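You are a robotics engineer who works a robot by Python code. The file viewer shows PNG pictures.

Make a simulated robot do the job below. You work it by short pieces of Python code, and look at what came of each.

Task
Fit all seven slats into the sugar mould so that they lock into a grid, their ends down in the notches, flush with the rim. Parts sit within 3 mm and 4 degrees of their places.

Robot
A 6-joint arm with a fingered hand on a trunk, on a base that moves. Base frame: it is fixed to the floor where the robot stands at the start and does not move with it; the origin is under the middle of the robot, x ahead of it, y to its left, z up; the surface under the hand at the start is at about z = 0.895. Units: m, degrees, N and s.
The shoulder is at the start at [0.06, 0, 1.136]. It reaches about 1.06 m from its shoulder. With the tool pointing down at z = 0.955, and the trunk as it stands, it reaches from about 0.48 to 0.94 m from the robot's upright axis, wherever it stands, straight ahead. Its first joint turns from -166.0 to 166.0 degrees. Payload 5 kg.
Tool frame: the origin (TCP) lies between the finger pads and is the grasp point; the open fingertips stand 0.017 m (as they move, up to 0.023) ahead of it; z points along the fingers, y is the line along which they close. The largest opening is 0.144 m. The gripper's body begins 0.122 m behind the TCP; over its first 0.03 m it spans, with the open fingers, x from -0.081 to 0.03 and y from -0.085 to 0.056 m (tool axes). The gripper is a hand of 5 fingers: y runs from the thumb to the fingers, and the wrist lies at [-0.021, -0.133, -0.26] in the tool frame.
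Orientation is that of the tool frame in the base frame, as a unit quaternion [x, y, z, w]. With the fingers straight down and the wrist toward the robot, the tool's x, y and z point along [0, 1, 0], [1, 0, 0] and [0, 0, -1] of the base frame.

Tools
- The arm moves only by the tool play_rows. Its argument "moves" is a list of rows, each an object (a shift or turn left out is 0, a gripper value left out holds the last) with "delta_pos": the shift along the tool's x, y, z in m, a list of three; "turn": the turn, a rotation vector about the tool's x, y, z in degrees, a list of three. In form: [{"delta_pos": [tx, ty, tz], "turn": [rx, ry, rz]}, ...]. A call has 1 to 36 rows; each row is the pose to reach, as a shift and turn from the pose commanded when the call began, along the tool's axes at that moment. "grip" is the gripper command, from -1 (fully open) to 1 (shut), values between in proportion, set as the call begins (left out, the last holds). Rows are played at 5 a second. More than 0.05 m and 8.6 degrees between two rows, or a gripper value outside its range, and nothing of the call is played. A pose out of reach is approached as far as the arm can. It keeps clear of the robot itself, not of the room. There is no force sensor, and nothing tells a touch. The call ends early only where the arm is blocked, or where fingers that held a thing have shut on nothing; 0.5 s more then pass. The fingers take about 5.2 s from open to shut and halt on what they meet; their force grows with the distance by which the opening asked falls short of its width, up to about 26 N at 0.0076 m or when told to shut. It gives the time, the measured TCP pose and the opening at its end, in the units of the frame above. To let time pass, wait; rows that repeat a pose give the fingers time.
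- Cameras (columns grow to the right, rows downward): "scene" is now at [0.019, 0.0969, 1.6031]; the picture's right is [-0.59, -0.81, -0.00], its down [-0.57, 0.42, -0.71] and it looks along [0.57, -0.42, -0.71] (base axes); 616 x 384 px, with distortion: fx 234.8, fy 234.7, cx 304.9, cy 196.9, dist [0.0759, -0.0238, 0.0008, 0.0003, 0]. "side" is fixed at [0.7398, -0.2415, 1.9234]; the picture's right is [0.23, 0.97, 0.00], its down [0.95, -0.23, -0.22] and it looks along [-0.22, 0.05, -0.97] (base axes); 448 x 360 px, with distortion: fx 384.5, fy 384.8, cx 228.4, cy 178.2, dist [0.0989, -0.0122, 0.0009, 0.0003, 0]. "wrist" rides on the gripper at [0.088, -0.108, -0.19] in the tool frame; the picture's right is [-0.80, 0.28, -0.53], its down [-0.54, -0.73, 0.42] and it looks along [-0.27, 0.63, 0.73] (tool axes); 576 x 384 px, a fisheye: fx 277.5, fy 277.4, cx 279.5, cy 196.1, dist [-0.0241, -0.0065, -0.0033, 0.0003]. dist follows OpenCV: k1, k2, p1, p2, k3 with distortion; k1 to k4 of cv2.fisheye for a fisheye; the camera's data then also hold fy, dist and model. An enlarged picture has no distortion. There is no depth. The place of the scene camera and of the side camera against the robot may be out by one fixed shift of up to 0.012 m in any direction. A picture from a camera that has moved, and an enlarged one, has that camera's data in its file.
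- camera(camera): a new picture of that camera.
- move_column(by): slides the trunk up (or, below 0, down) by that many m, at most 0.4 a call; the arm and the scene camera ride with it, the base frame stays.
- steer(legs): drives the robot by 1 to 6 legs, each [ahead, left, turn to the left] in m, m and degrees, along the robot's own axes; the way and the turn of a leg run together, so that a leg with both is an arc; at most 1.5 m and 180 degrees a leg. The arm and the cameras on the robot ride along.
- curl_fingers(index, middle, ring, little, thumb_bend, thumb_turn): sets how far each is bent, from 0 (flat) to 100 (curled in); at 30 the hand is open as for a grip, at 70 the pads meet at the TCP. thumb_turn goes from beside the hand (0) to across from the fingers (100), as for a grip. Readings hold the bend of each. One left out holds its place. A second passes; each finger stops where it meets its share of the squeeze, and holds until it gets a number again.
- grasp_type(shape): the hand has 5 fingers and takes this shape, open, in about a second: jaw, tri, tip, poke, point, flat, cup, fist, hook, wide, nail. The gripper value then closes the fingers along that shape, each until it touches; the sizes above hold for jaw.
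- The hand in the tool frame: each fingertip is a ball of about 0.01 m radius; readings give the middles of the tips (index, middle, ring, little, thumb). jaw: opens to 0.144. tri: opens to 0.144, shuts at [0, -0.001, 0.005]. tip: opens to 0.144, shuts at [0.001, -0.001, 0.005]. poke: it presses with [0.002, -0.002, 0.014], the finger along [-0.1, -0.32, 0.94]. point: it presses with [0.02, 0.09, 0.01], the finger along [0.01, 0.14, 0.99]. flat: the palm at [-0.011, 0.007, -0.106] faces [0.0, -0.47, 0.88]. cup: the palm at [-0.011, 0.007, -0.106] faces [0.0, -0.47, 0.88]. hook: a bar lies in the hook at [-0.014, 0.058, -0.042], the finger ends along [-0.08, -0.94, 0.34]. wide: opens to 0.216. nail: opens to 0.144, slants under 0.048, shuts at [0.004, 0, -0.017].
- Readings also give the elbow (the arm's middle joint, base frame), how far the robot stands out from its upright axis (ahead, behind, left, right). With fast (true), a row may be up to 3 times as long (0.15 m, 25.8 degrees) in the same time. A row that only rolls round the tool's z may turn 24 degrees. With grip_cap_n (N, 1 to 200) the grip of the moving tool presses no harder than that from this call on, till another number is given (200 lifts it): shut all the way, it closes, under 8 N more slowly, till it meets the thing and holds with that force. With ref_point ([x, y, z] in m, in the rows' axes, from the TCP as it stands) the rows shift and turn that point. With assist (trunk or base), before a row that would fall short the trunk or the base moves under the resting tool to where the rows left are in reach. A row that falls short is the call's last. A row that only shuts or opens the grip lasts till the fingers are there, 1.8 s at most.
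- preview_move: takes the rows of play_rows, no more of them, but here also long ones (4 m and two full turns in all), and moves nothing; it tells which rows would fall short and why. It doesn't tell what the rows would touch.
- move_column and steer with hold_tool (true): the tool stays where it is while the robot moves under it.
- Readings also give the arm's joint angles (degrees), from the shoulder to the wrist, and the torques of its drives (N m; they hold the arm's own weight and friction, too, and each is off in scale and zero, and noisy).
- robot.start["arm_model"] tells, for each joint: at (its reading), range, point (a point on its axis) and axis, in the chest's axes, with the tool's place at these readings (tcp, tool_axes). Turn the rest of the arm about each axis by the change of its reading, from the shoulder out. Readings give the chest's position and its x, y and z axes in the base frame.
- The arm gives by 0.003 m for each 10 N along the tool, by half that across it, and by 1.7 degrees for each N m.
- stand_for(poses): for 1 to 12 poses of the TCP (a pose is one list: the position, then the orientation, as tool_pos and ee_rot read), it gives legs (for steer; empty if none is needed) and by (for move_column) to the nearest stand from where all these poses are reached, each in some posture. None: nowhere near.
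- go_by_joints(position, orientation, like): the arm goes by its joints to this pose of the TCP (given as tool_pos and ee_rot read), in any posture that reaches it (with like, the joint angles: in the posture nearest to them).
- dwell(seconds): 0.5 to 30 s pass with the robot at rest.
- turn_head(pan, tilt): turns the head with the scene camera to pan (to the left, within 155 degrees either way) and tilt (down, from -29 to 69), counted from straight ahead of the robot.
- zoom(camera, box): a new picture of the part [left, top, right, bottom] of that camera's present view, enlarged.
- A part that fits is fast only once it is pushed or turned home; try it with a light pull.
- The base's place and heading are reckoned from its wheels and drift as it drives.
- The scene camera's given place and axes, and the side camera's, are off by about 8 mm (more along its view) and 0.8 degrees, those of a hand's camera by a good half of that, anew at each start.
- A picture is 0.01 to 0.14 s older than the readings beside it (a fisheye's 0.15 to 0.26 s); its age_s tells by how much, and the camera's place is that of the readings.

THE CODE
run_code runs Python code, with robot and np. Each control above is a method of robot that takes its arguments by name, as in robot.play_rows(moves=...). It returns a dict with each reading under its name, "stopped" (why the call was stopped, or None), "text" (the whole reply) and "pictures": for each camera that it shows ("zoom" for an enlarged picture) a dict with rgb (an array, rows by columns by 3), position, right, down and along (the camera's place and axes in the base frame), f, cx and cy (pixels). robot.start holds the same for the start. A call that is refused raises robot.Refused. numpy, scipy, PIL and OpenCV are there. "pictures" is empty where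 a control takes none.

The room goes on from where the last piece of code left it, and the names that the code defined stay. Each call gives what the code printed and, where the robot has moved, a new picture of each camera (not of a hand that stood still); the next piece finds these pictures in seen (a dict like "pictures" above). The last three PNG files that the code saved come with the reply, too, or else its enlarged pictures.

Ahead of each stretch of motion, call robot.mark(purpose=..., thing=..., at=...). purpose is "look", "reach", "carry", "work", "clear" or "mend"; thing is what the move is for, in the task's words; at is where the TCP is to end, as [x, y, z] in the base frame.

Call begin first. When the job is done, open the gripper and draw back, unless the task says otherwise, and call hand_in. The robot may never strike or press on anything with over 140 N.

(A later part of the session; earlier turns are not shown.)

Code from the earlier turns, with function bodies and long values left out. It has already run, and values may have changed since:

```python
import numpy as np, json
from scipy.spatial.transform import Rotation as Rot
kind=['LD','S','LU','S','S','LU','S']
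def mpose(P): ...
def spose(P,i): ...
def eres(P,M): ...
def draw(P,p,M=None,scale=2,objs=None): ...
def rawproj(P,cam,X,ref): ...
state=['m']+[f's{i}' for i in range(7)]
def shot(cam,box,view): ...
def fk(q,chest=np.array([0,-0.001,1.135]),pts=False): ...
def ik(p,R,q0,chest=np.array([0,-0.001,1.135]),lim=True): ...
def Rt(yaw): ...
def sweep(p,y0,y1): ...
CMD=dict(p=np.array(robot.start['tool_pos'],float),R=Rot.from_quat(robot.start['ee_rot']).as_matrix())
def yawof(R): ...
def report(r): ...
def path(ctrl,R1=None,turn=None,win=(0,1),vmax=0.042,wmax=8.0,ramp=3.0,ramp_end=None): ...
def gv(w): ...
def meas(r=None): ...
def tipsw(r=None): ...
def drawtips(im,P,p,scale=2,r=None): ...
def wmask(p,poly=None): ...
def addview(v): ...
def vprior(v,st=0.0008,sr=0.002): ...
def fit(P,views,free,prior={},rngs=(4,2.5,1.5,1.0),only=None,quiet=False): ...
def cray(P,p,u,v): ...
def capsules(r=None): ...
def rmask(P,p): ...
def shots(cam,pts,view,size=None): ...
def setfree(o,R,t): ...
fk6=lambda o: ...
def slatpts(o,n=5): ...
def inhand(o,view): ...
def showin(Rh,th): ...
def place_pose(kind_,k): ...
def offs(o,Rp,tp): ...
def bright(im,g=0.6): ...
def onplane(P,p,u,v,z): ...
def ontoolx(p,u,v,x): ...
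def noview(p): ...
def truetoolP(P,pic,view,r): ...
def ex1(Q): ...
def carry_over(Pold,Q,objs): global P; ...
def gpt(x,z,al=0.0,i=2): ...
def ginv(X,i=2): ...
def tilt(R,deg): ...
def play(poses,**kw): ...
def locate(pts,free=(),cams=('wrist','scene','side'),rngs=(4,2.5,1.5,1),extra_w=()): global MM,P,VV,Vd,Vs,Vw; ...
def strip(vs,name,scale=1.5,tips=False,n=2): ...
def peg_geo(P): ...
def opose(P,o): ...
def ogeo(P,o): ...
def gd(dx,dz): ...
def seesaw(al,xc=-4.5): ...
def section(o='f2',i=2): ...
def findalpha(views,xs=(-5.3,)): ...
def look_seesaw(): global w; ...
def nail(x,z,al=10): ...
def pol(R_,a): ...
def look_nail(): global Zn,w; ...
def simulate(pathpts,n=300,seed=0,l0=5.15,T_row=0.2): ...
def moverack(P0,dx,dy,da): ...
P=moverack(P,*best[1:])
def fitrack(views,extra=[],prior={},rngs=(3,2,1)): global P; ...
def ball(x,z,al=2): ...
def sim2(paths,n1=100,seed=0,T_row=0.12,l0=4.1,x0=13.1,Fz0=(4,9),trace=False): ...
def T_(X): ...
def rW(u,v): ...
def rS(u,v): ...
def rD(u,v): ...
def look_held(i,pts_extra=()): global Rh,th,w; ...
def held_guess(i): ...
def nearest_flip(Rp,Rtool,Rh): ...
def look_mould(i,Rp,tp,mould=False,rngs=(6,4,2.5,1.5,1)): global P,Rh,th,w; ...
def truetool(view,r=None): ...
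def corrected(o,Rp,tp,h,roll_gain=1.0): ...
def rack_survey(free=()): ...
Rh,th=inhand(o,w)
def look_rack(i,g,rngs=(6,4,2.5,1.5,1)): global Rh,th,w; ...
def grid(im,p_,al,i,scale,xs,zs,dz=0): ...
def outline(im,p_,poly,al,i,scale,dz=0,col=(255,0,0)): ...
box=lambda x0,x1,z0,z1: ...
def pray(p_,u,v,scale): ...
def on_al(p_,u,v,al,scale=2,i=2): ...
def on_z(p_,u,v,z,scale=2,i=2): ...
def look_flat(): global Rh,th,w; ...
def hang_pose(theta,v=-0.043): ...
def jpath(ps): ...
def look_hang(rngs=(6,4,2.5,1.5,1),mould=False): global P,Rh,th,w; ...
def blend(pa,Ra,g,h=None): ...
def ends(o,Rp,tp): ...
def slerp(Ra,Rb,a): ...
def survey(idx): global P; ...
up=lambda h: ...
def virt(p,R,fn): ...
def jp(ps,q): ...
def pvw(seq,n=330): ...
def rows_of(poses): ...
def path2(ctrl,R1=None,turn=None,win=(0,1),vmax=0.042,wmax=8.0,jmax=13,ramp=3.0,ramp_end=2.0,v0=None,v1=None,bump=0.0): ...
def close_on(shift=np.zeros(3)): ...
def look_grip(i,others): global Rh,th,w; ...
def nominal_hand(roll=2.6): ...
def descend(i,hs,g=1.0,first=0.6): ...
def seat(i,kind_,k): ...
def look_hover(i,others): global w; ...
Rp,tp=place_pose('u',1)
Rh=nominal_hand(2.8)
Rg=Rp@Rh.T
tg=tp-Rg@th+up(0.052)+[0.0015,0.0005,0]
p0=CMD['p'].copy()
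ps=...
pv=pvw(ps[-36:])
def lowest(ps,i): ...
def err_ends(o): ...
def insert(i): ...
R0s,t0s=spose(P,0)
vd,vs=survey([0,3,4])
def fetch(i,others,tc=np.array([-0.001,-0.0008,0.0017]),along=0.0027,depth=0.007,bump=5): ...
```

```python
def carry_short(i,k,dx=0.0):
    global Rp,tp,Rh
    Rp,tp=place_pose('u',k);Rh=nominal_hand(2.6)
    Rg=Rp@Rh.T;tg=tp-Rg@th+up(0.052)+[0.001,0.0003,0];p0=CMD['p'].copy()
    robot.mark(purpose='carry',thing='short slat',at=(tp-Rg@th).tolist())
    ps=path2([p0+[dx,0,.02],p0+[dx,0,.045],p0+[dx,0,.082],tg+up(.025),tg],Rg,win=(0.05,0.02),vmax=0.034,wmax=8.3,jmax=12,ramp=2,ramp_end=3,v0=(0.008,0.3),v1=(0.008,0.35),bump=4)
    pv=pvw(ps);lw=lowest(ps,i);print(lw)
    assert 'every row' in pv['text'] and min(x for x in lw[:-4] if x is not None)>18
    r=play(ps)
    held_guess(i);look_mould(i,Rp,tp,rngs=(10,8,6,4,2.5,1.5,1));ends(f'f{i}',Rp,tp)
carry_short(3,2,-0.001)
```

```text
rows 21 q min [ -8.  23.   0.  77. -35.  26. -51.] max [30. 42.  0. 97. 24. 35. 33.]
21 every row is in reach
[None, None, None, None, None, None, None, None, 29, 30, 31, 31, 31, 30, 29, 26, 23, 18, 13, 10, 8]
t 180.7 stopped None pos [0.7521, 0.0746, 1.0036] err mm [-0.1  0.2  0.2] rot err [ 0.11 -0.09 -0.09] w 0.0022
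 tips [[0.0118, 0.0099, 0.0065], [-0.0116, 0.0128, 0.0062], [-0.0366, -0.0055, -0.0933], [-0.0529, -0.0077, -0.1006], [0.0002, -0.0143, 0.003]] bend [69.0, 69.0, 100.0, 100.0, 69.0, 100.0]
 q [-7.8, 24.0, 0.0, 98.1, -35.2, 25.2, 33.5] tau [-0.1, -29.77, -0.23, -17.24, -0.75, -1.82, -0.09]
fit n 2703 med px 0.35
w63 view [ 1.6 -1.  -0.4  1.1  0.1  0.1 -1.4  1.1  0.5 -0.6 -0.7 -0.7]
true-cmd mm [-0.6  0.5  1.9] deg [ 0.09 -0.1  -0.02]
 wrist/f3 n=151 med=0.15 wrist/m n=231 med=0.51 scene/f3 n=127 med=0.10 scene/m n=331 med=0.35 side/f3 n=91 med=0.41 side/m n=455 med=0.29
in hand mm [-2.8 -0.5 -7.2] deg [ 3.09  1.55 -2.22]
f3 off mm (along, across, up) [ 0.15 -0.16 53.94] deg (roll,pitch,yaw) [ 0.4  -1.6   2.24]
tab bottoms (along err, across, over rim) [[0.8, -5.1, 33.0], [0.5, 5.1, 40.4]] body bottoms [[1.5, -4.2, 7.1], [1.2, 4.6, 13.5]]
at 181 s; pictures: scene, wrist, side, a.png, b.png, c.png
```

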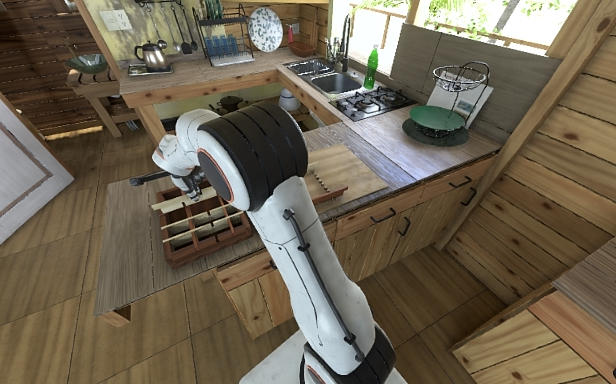

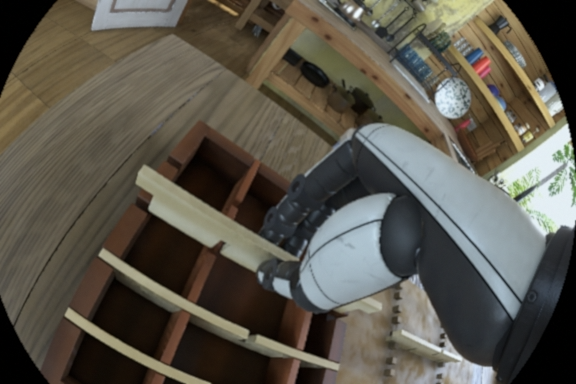

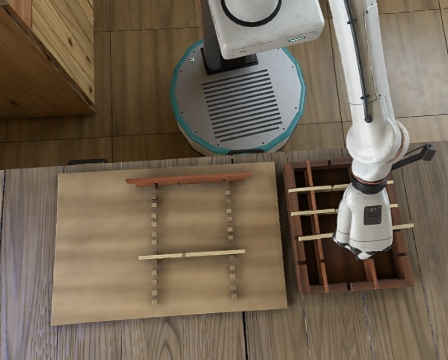

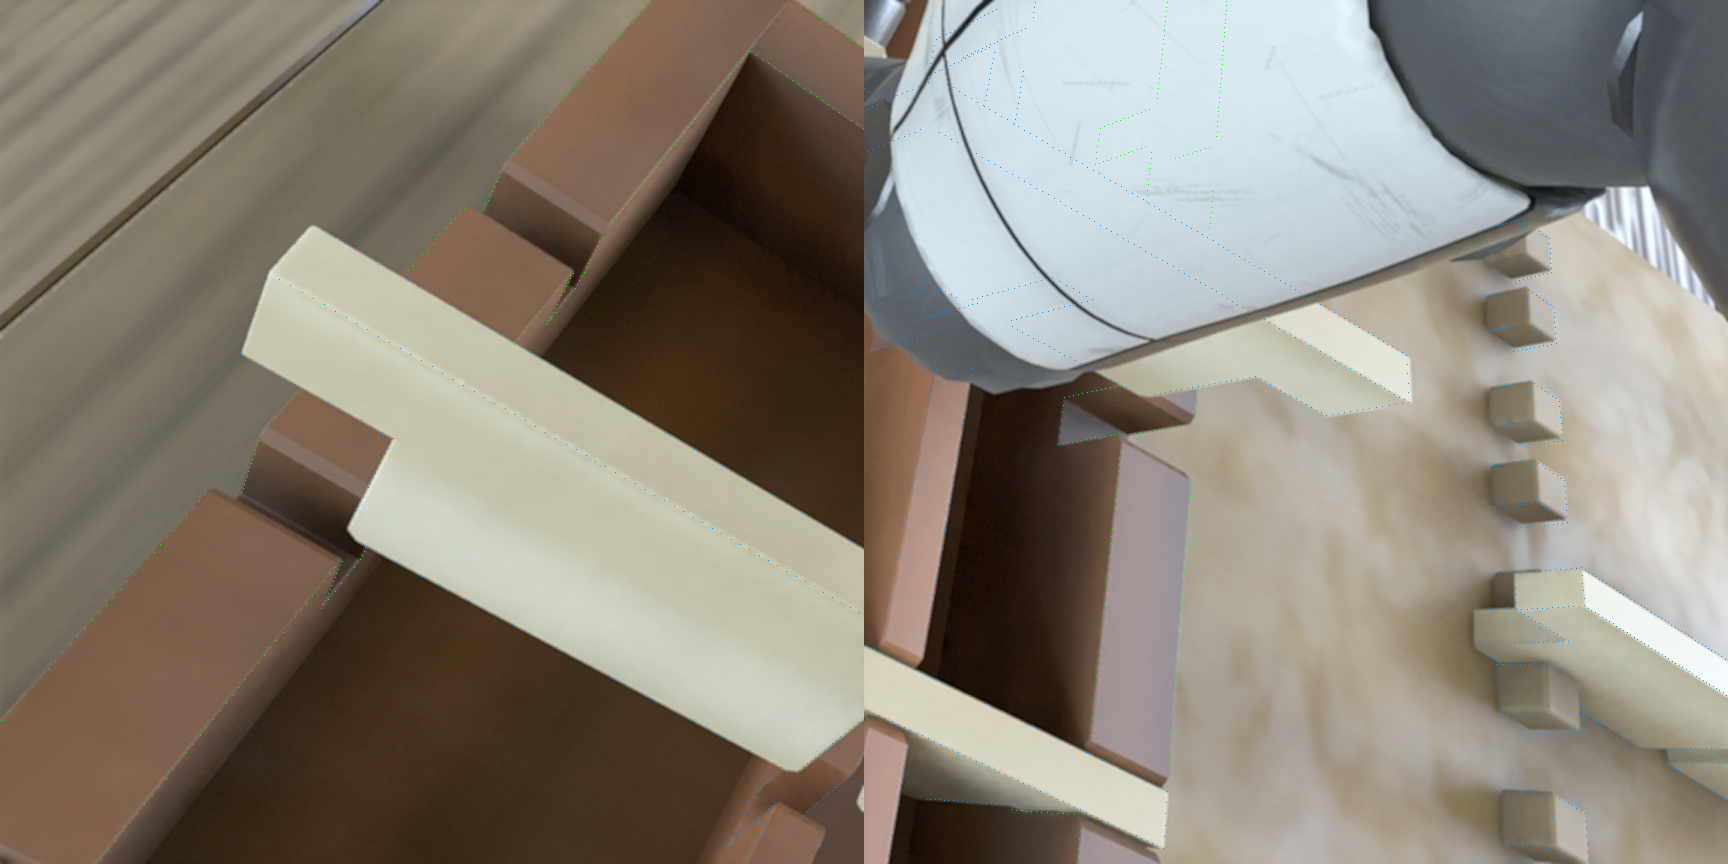

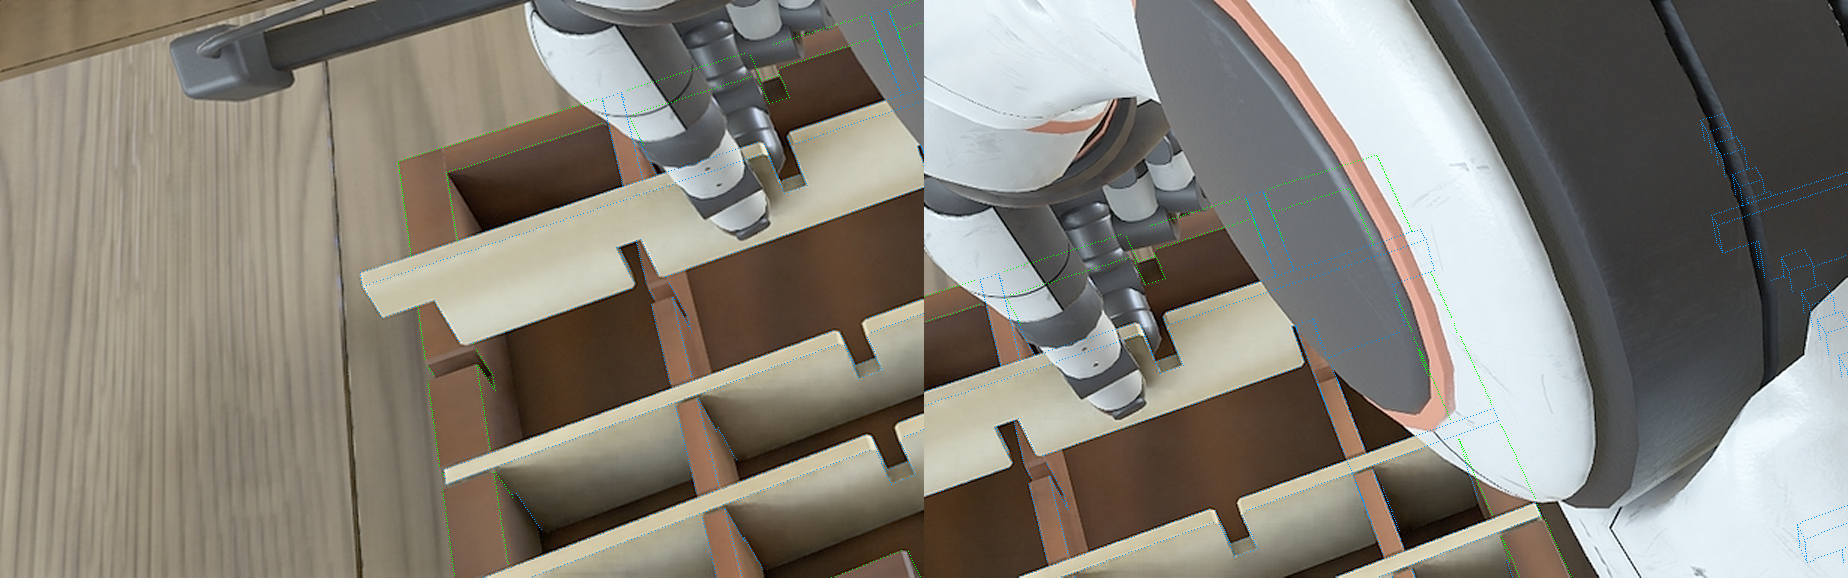

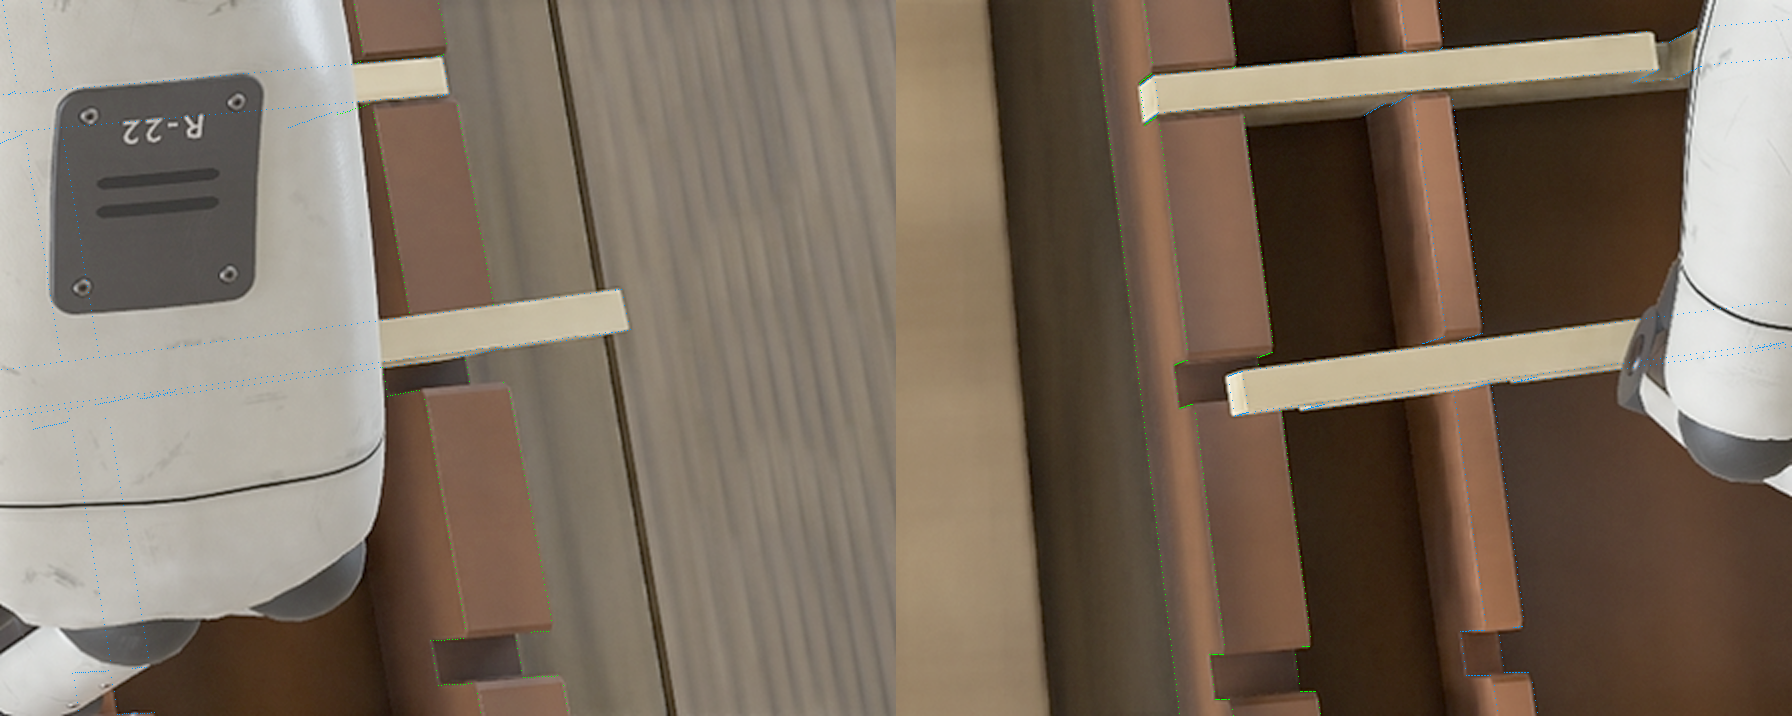

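```python
insert(3)
```

```text
t 183.0 stopped None pos [0.7529, 0.0743, 0.9745] err mm [0.8 0.3 0.5] rot err [ 0.11  0.1  -0.16] w 0.0022
 tips [[0.0118, 0.0099, 0.0065], [-0.0116, 0.0128, 0.0062], [-0.0366, -0.0055, -0.0933], [-0.0529, -0.0077, -0.1006], [0.0002, -0.0143, 0.003]] bend [69.0, 69.0, 100.0, 100.0, 69.0, 100.0]
 q [-9.2, 26.6, 0.0, 98.8, -47.0, 25.1, 47.0] tau [-0.38, -29.71, -0.38, -18.39, -0.68, -1.37, -0.25]
fit n 2363 med px 0.31
w64 view [ 0.6  0.2 -1.  -0.8 -2.5 -1.3 -1.7  0.9  0.8 -0.3 -0.8 -0.5]
true-cmd mm [-1.2  0.2  1.8] deg [-0.02  0.17 -0.22]
 wrist/f3 n=125 med=0.18 wrist/m n=149 med=0.74 scene/f3 n=98 med=0.09 scene/m n=298 med=0.33 side/f3 n=86 med=0.15 side/m n=461 med=0.30
in hand mm [-2.8 -0.6 -7.1] deg [ 2.72  1.68 -2.46]
f3 off mm (along, across, up) [-0.43  0.62 24.44] deg (roll,pitch,yaw) [-0.11  0.04  0.04]
tab bottoms (along err, across, over rim) [[-0.4, 0.5, 7.3], [-0.4, 0.7, 7.1]] body bottoms [[-0.5, 0.5, -19.2], [-0.5, 0.6, -19.3]]
t 185.3 stopped None pos [0.752, 0.0744, 0.9503] err mm [-0.7  0.1  0.7] rot err [ 0.06  0.   -0.22] w 0.002
 tips [[0.0132, 0.0094, 0.0063], [-0.0116, 0.0128, 0.0062], [-0.0366, -0.0055, -0.0933], [-0.0529, -0.0077, -0.1006], [0.0002, -0.0143, 0.003]] bend [69.0, 69.0, 100.0, 100.0, 69.0, 100.0]
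 q [-9.1, 28.6, 0.0, 99.5, -51.2, 22.7, 52.9] tau [0.15, -30.14, 0.06, -17.16, -0.85, -1.06, -0.22]
fit n 2444 med px 0.32
w65 view [-0.5 -0.6  0.1  0.1 -4.5  2.2 -2.3  1.1  1.  -0.6 -1.2 -0.3]
true-cmd mm [-0.8 -0.   1.6] deg [-0.19 -0.04 -0.15]
 wrist/f3 n=78 med=0.53 wrist/m n=144 med=0.52 scene/f3 n=123 med=0.20 scene/m n=348 med=0.33 side/f3 n=78 med=0.27 side/m n=474 med=0.31
in hand mm [-3.1 -1.  -7.6] deg [ 4.54  1.71 -2.43]
f3 off mm (along, across, up) [-0.43  0.03  0.26] deg (roll,pitch,yaw) [1.57 0.06 0.02]
tab bottoms (along err, across, over rim) [[-0.4, 0.5, -16.8], [-0.4, 0.5, -17.1]] body bottoms [[-0.5, 1.2, -43.3], [-0.5, 1.3, -43.5]]
at 185 s; pictures: scene, wrist, side, a.png, b.png, c.png
```

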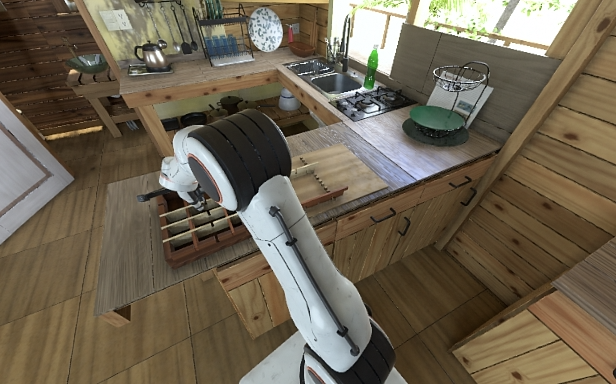

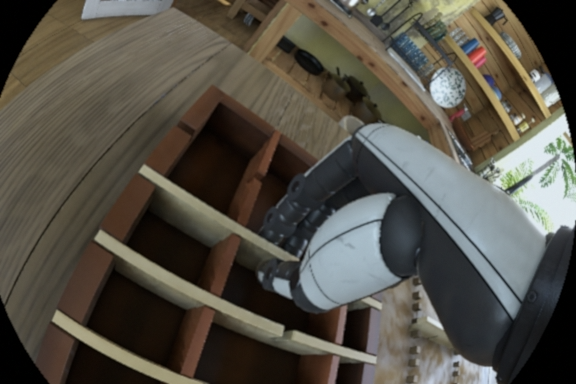

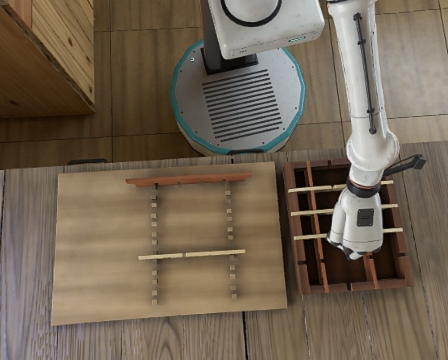

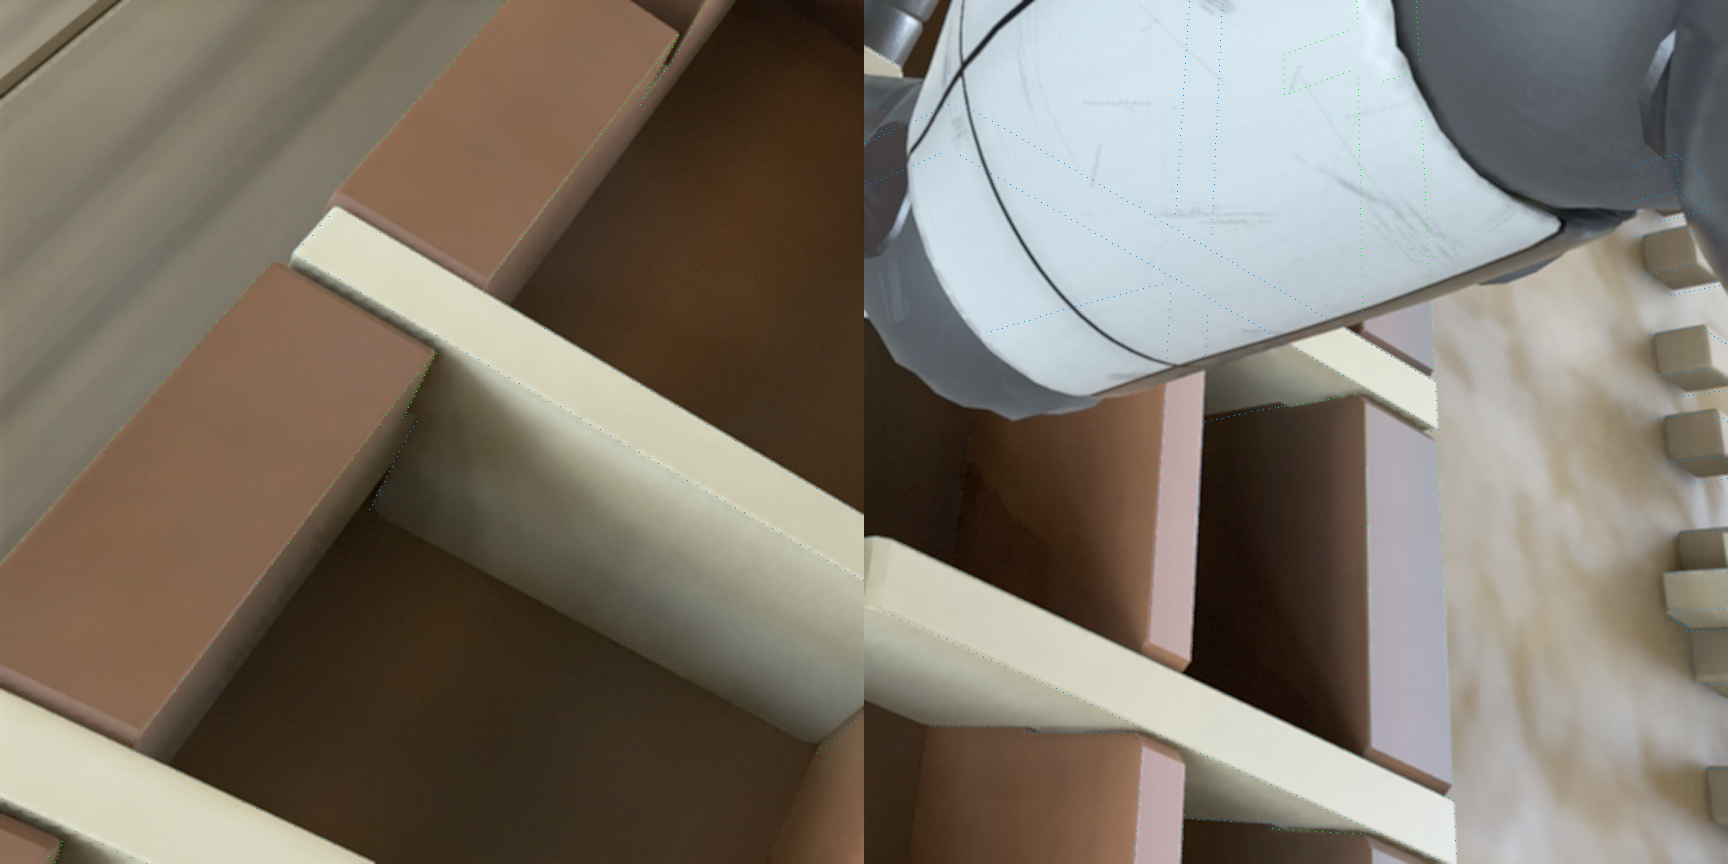

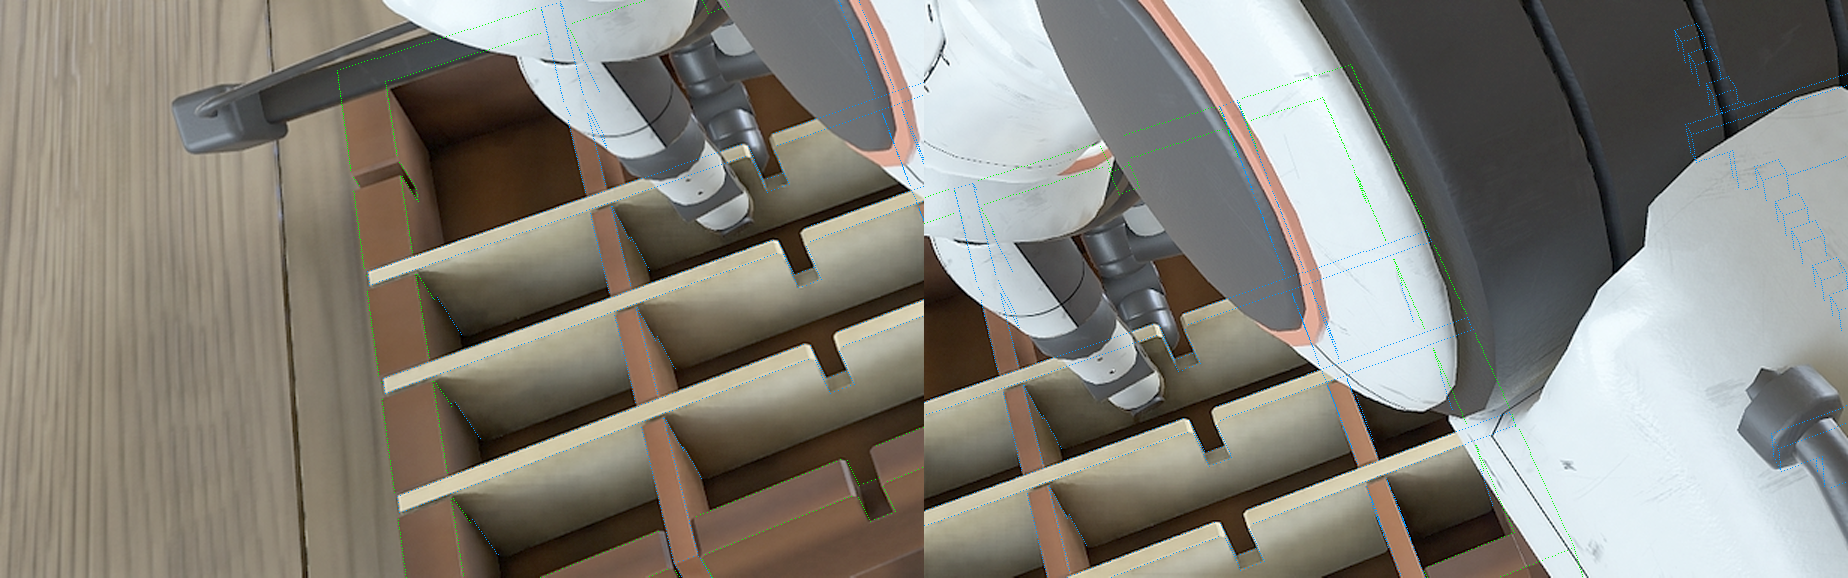

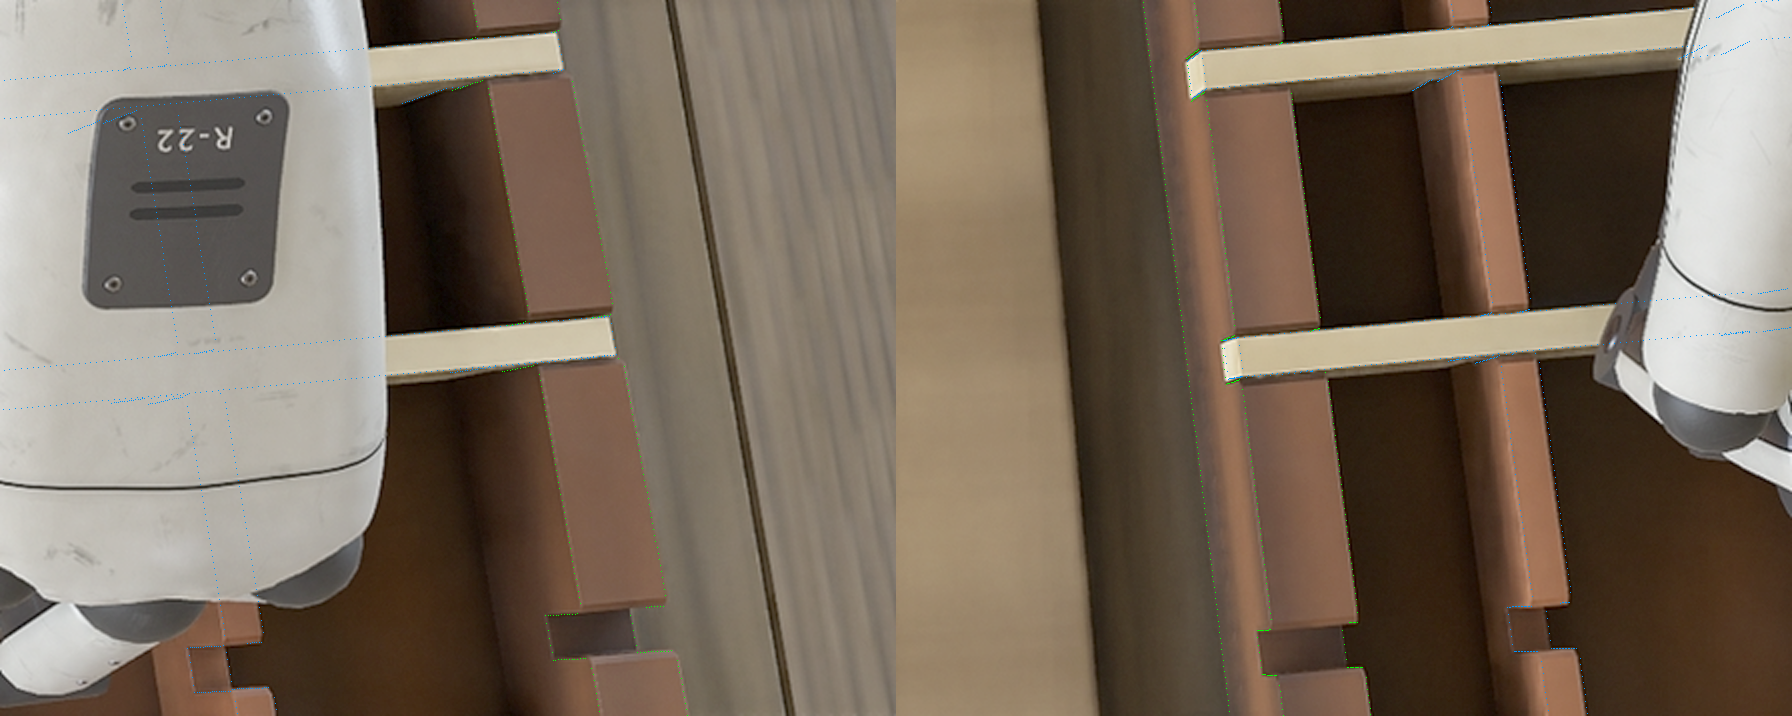

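```python
seat(3,'u',2)
vd,vs=survey([4]);P['f4r']=0.0
fetch(4,[0],tc=np.array([-0.0004,-0.0007,0.0016]),along=0.0025)
```

```text
fit n 1198 med px 0.33
f4 off mm (along, across, up) [-0.03 -0.01 -0.16] deg (roll,pitch,yaw) [ 0.14 -0.02  0.01]
rows 21 q min [ -9.  24.   0.  89. -51.  23. -61.] max [31. 35.  0. 99. 34. 30. 53.]
21 every row is in reach
t 187.0 stopped None pos [0.752, 0.074, 0.9505] err mm [-0.7 -0.3  0.9] rot err [-0.11  0.02 -0.06] w 0.0127
 tips [[0.0121, 0.0179, 0.0062], [-0.0117, 0.0185, 0.0064], [-0.0357, -0.01, -0.0789], [-0.0517, -0.0111, -0.0882], [0.0003, -0.0202, 0.0045]] bend [65.0, 65.0, 95.0, 96.0, 67.0, 100.0]
 q [-9.1, 28.6, 0.0, 99.5, -51.2, 22.7, 52.8] tau [-1.11, -29.59, -1.08, -16.51, -0.89, -1.22, -0.06]
t 192.1 stopped None pos [0.7096, -0.3135, 0.9417] err mm [-0.2 -0.5  0.1] rot err [0.01 0.18 0.09] w 0.0127
 tips [[0.0121, 0.0179, 0.0062], [-0.0117, 0.0185, 0.0064], [-0.0352, -0.0103, -0.0779], [-0.0523, -0.0118, -0.0867], [0.0003, -0.0202, 0.0045]] bend [65.0, 65.0, 95.0, 96.0, 67.0, 100.0]
 q [31.5, 34.5, 0.0, 91.2, 33.4, 24.6, -60.6] tau [-0.51, -32.39, -0.06, -16.85, 0.52, -0.94, -0.03]
t 193.7 stopped None pos [0.7097, -0.3137, 0.9417] err mm [-0.1 -0.7  0.1] rot err [0.01 0.18 0.09] w 0.0075
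 tips [[0.0127, 0.0118, 0.0041], [-0.0133, 0.012, 0.0051], [-0.0346, -0.0087, -0.0904], [-0.0522, -0.0084, -0.0976], [-0.0001, -0.0131, 0.0038]] bend [69.0, 69.0, 100.0, 100.0, 68.0, 100.0]
 q [31.5, 34.5, 0.0, 91.2, 33.4, 24.6, -60.7] tau [-0.79, -32.27, -0.67, -16.88, 0.64, -0.98, -0.07]
fit n 2140 med px 0.38
w67 view [ 1.3 -0.6  0.2  1.6  3.4  0.7  0.1 -1.2 -1.9  2.  -0.2 -1.6]
true-cmd mm [-1.2 -0.8  1.2] deg [0.23 0.39 0.12]
in hand mm [-2.4  0.4 -7.1] deg [2.58 0.2  0.06]
f4 off mm (along, across, up) [-0.17  0.12 -0.44] deg (roll,pitch,yaw) [ 0.3  -0.36  0.08]
tips in slat [[15.1, -11.8, -10.7], [-10.9, -12.1, -11.6], [2.3, 13.0, -11.5]]
at 194 s; pictures: scene, wrist, side, a.png
```

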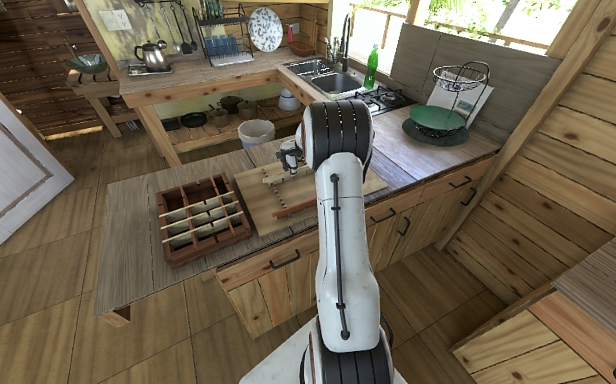

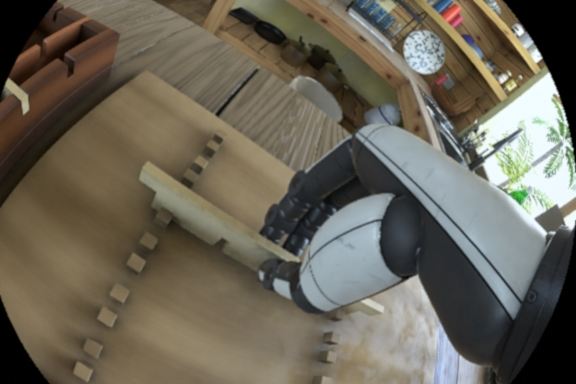

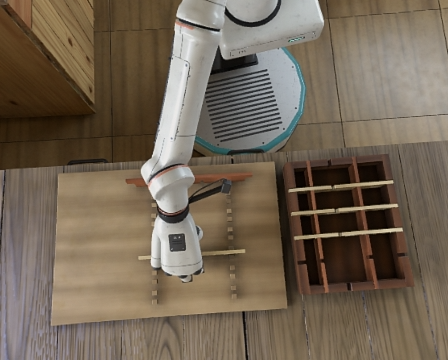

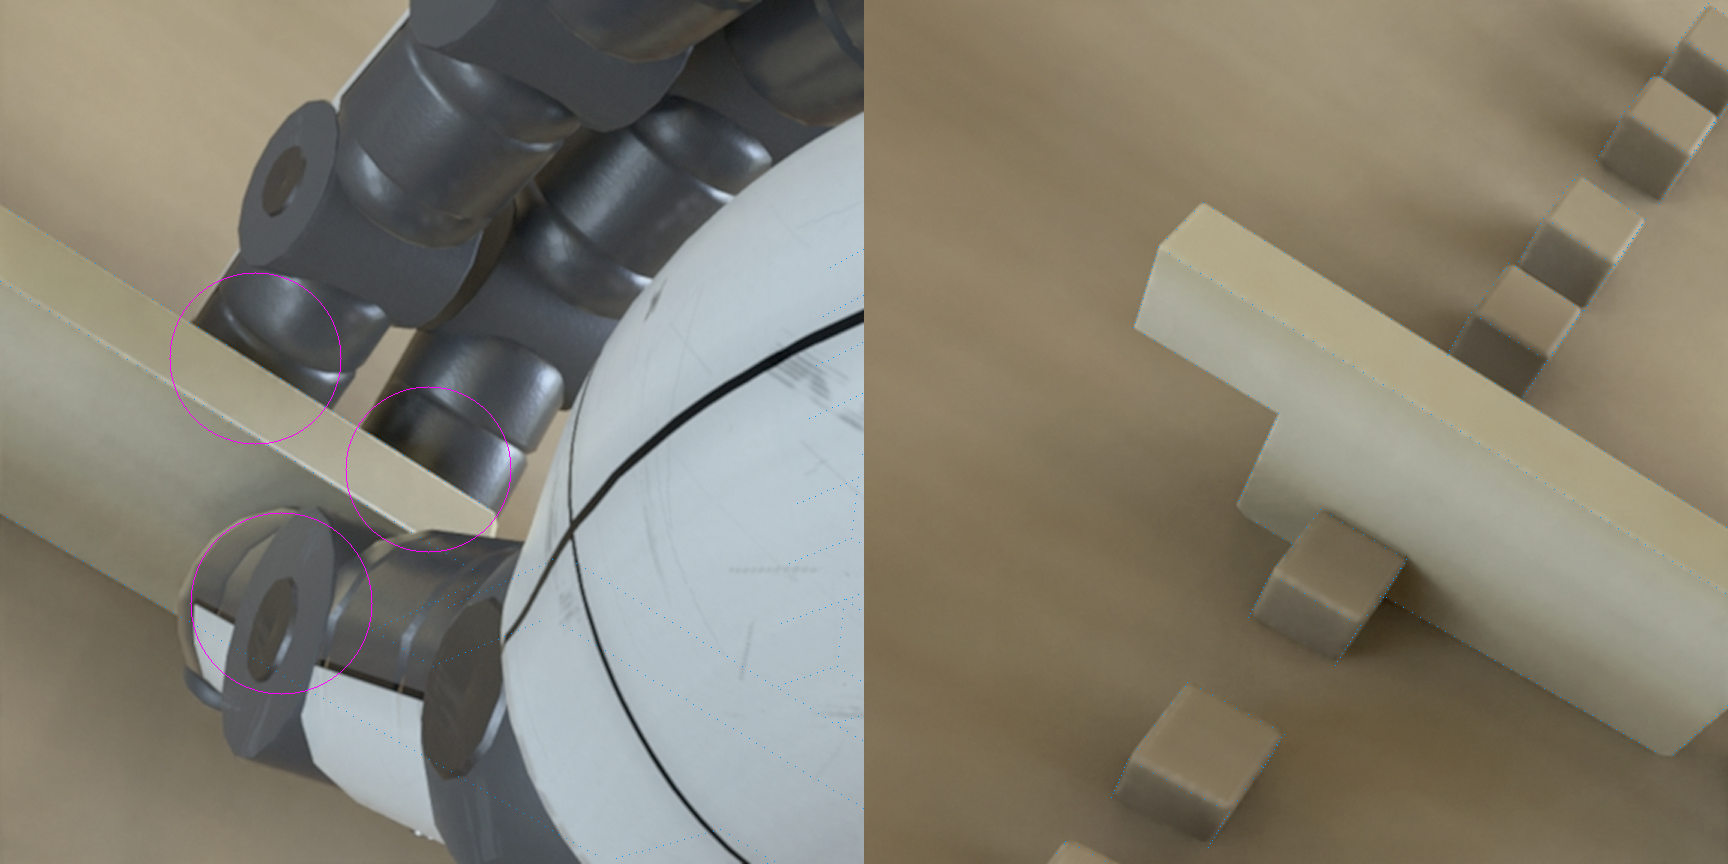

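```python
carry_short(4,3)
```

```text
rows 21 q min [ -6.  27.   0.  84. -30.  24. -61.] max [31. 35.  0. 91. 34. 33. 24.]
21 every row is in reach
[None, None, None, None, None, None, None, None, 29, 30, 31, 31, 31, 30, 29, 26, 23, 18, 13, 10, 8]
t 199.0 stopped None pos [0.81, 0.0656, 1.0037] err mm [-0.7 -0.2  0.3] rot err [ 0.17 -0.18  0.4 ] w 0.0086
 tips [[0.0127, 0.0118, 0.0041], [-0.0133, 0.012, 0.0051], [-0.0365, -0.0073, -0.0931], [-0.0535, -0.0071, -0.1007], [-0.0007, -0.013, 0.0028]] bend [70.0, 69.0, 100.0, 100.0, 68.0, 100.0]
 q [-6.1, 32.5, 0.0, 85.0, -29.0, 29.2, 23.6] tau [0.0, -34.21, 0.61, -18.82, -0.66, -2.02, -0.1]
fit n 2051 med px 0.37
w68 view [ 0.3 -1.2 -1.7  0.7 -1.3 -1.3 -0.8  1.4 -0.2 -1.2 -0.1  0.1]
true-cmd mm [-0.5  0.8  0.6] deg [0.14 0.06 0.22]
 wrist/f4 n=129 med=0.24 wrist/m n=99 med=0.45 scene/f4 n=128 med=0.39 scene/m n=293 med=0.51 side/f4 n=117 med=0.31 side/m n=305 med=0.32
in hand mm [-2.9 -0.1 -8. ] deg [ 2.82  0.67 -1.47]
f4 off mm (along, across, up) [ 0.59  0.24 53.52] deg (roll,pitch,yaw) [ 0.3  -0.77  1.71]
tab bottoms (along err, across, over rim) [[0.9, -3.6, 34.5], [0.8, 4.2, 38.1]] body bottoms [[1.2, -2.9, 8.3], [1.1, 3.8, 11.4]]
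at 199 s; pictures: scene, wrist, side, a.png, b.png, c.png
```

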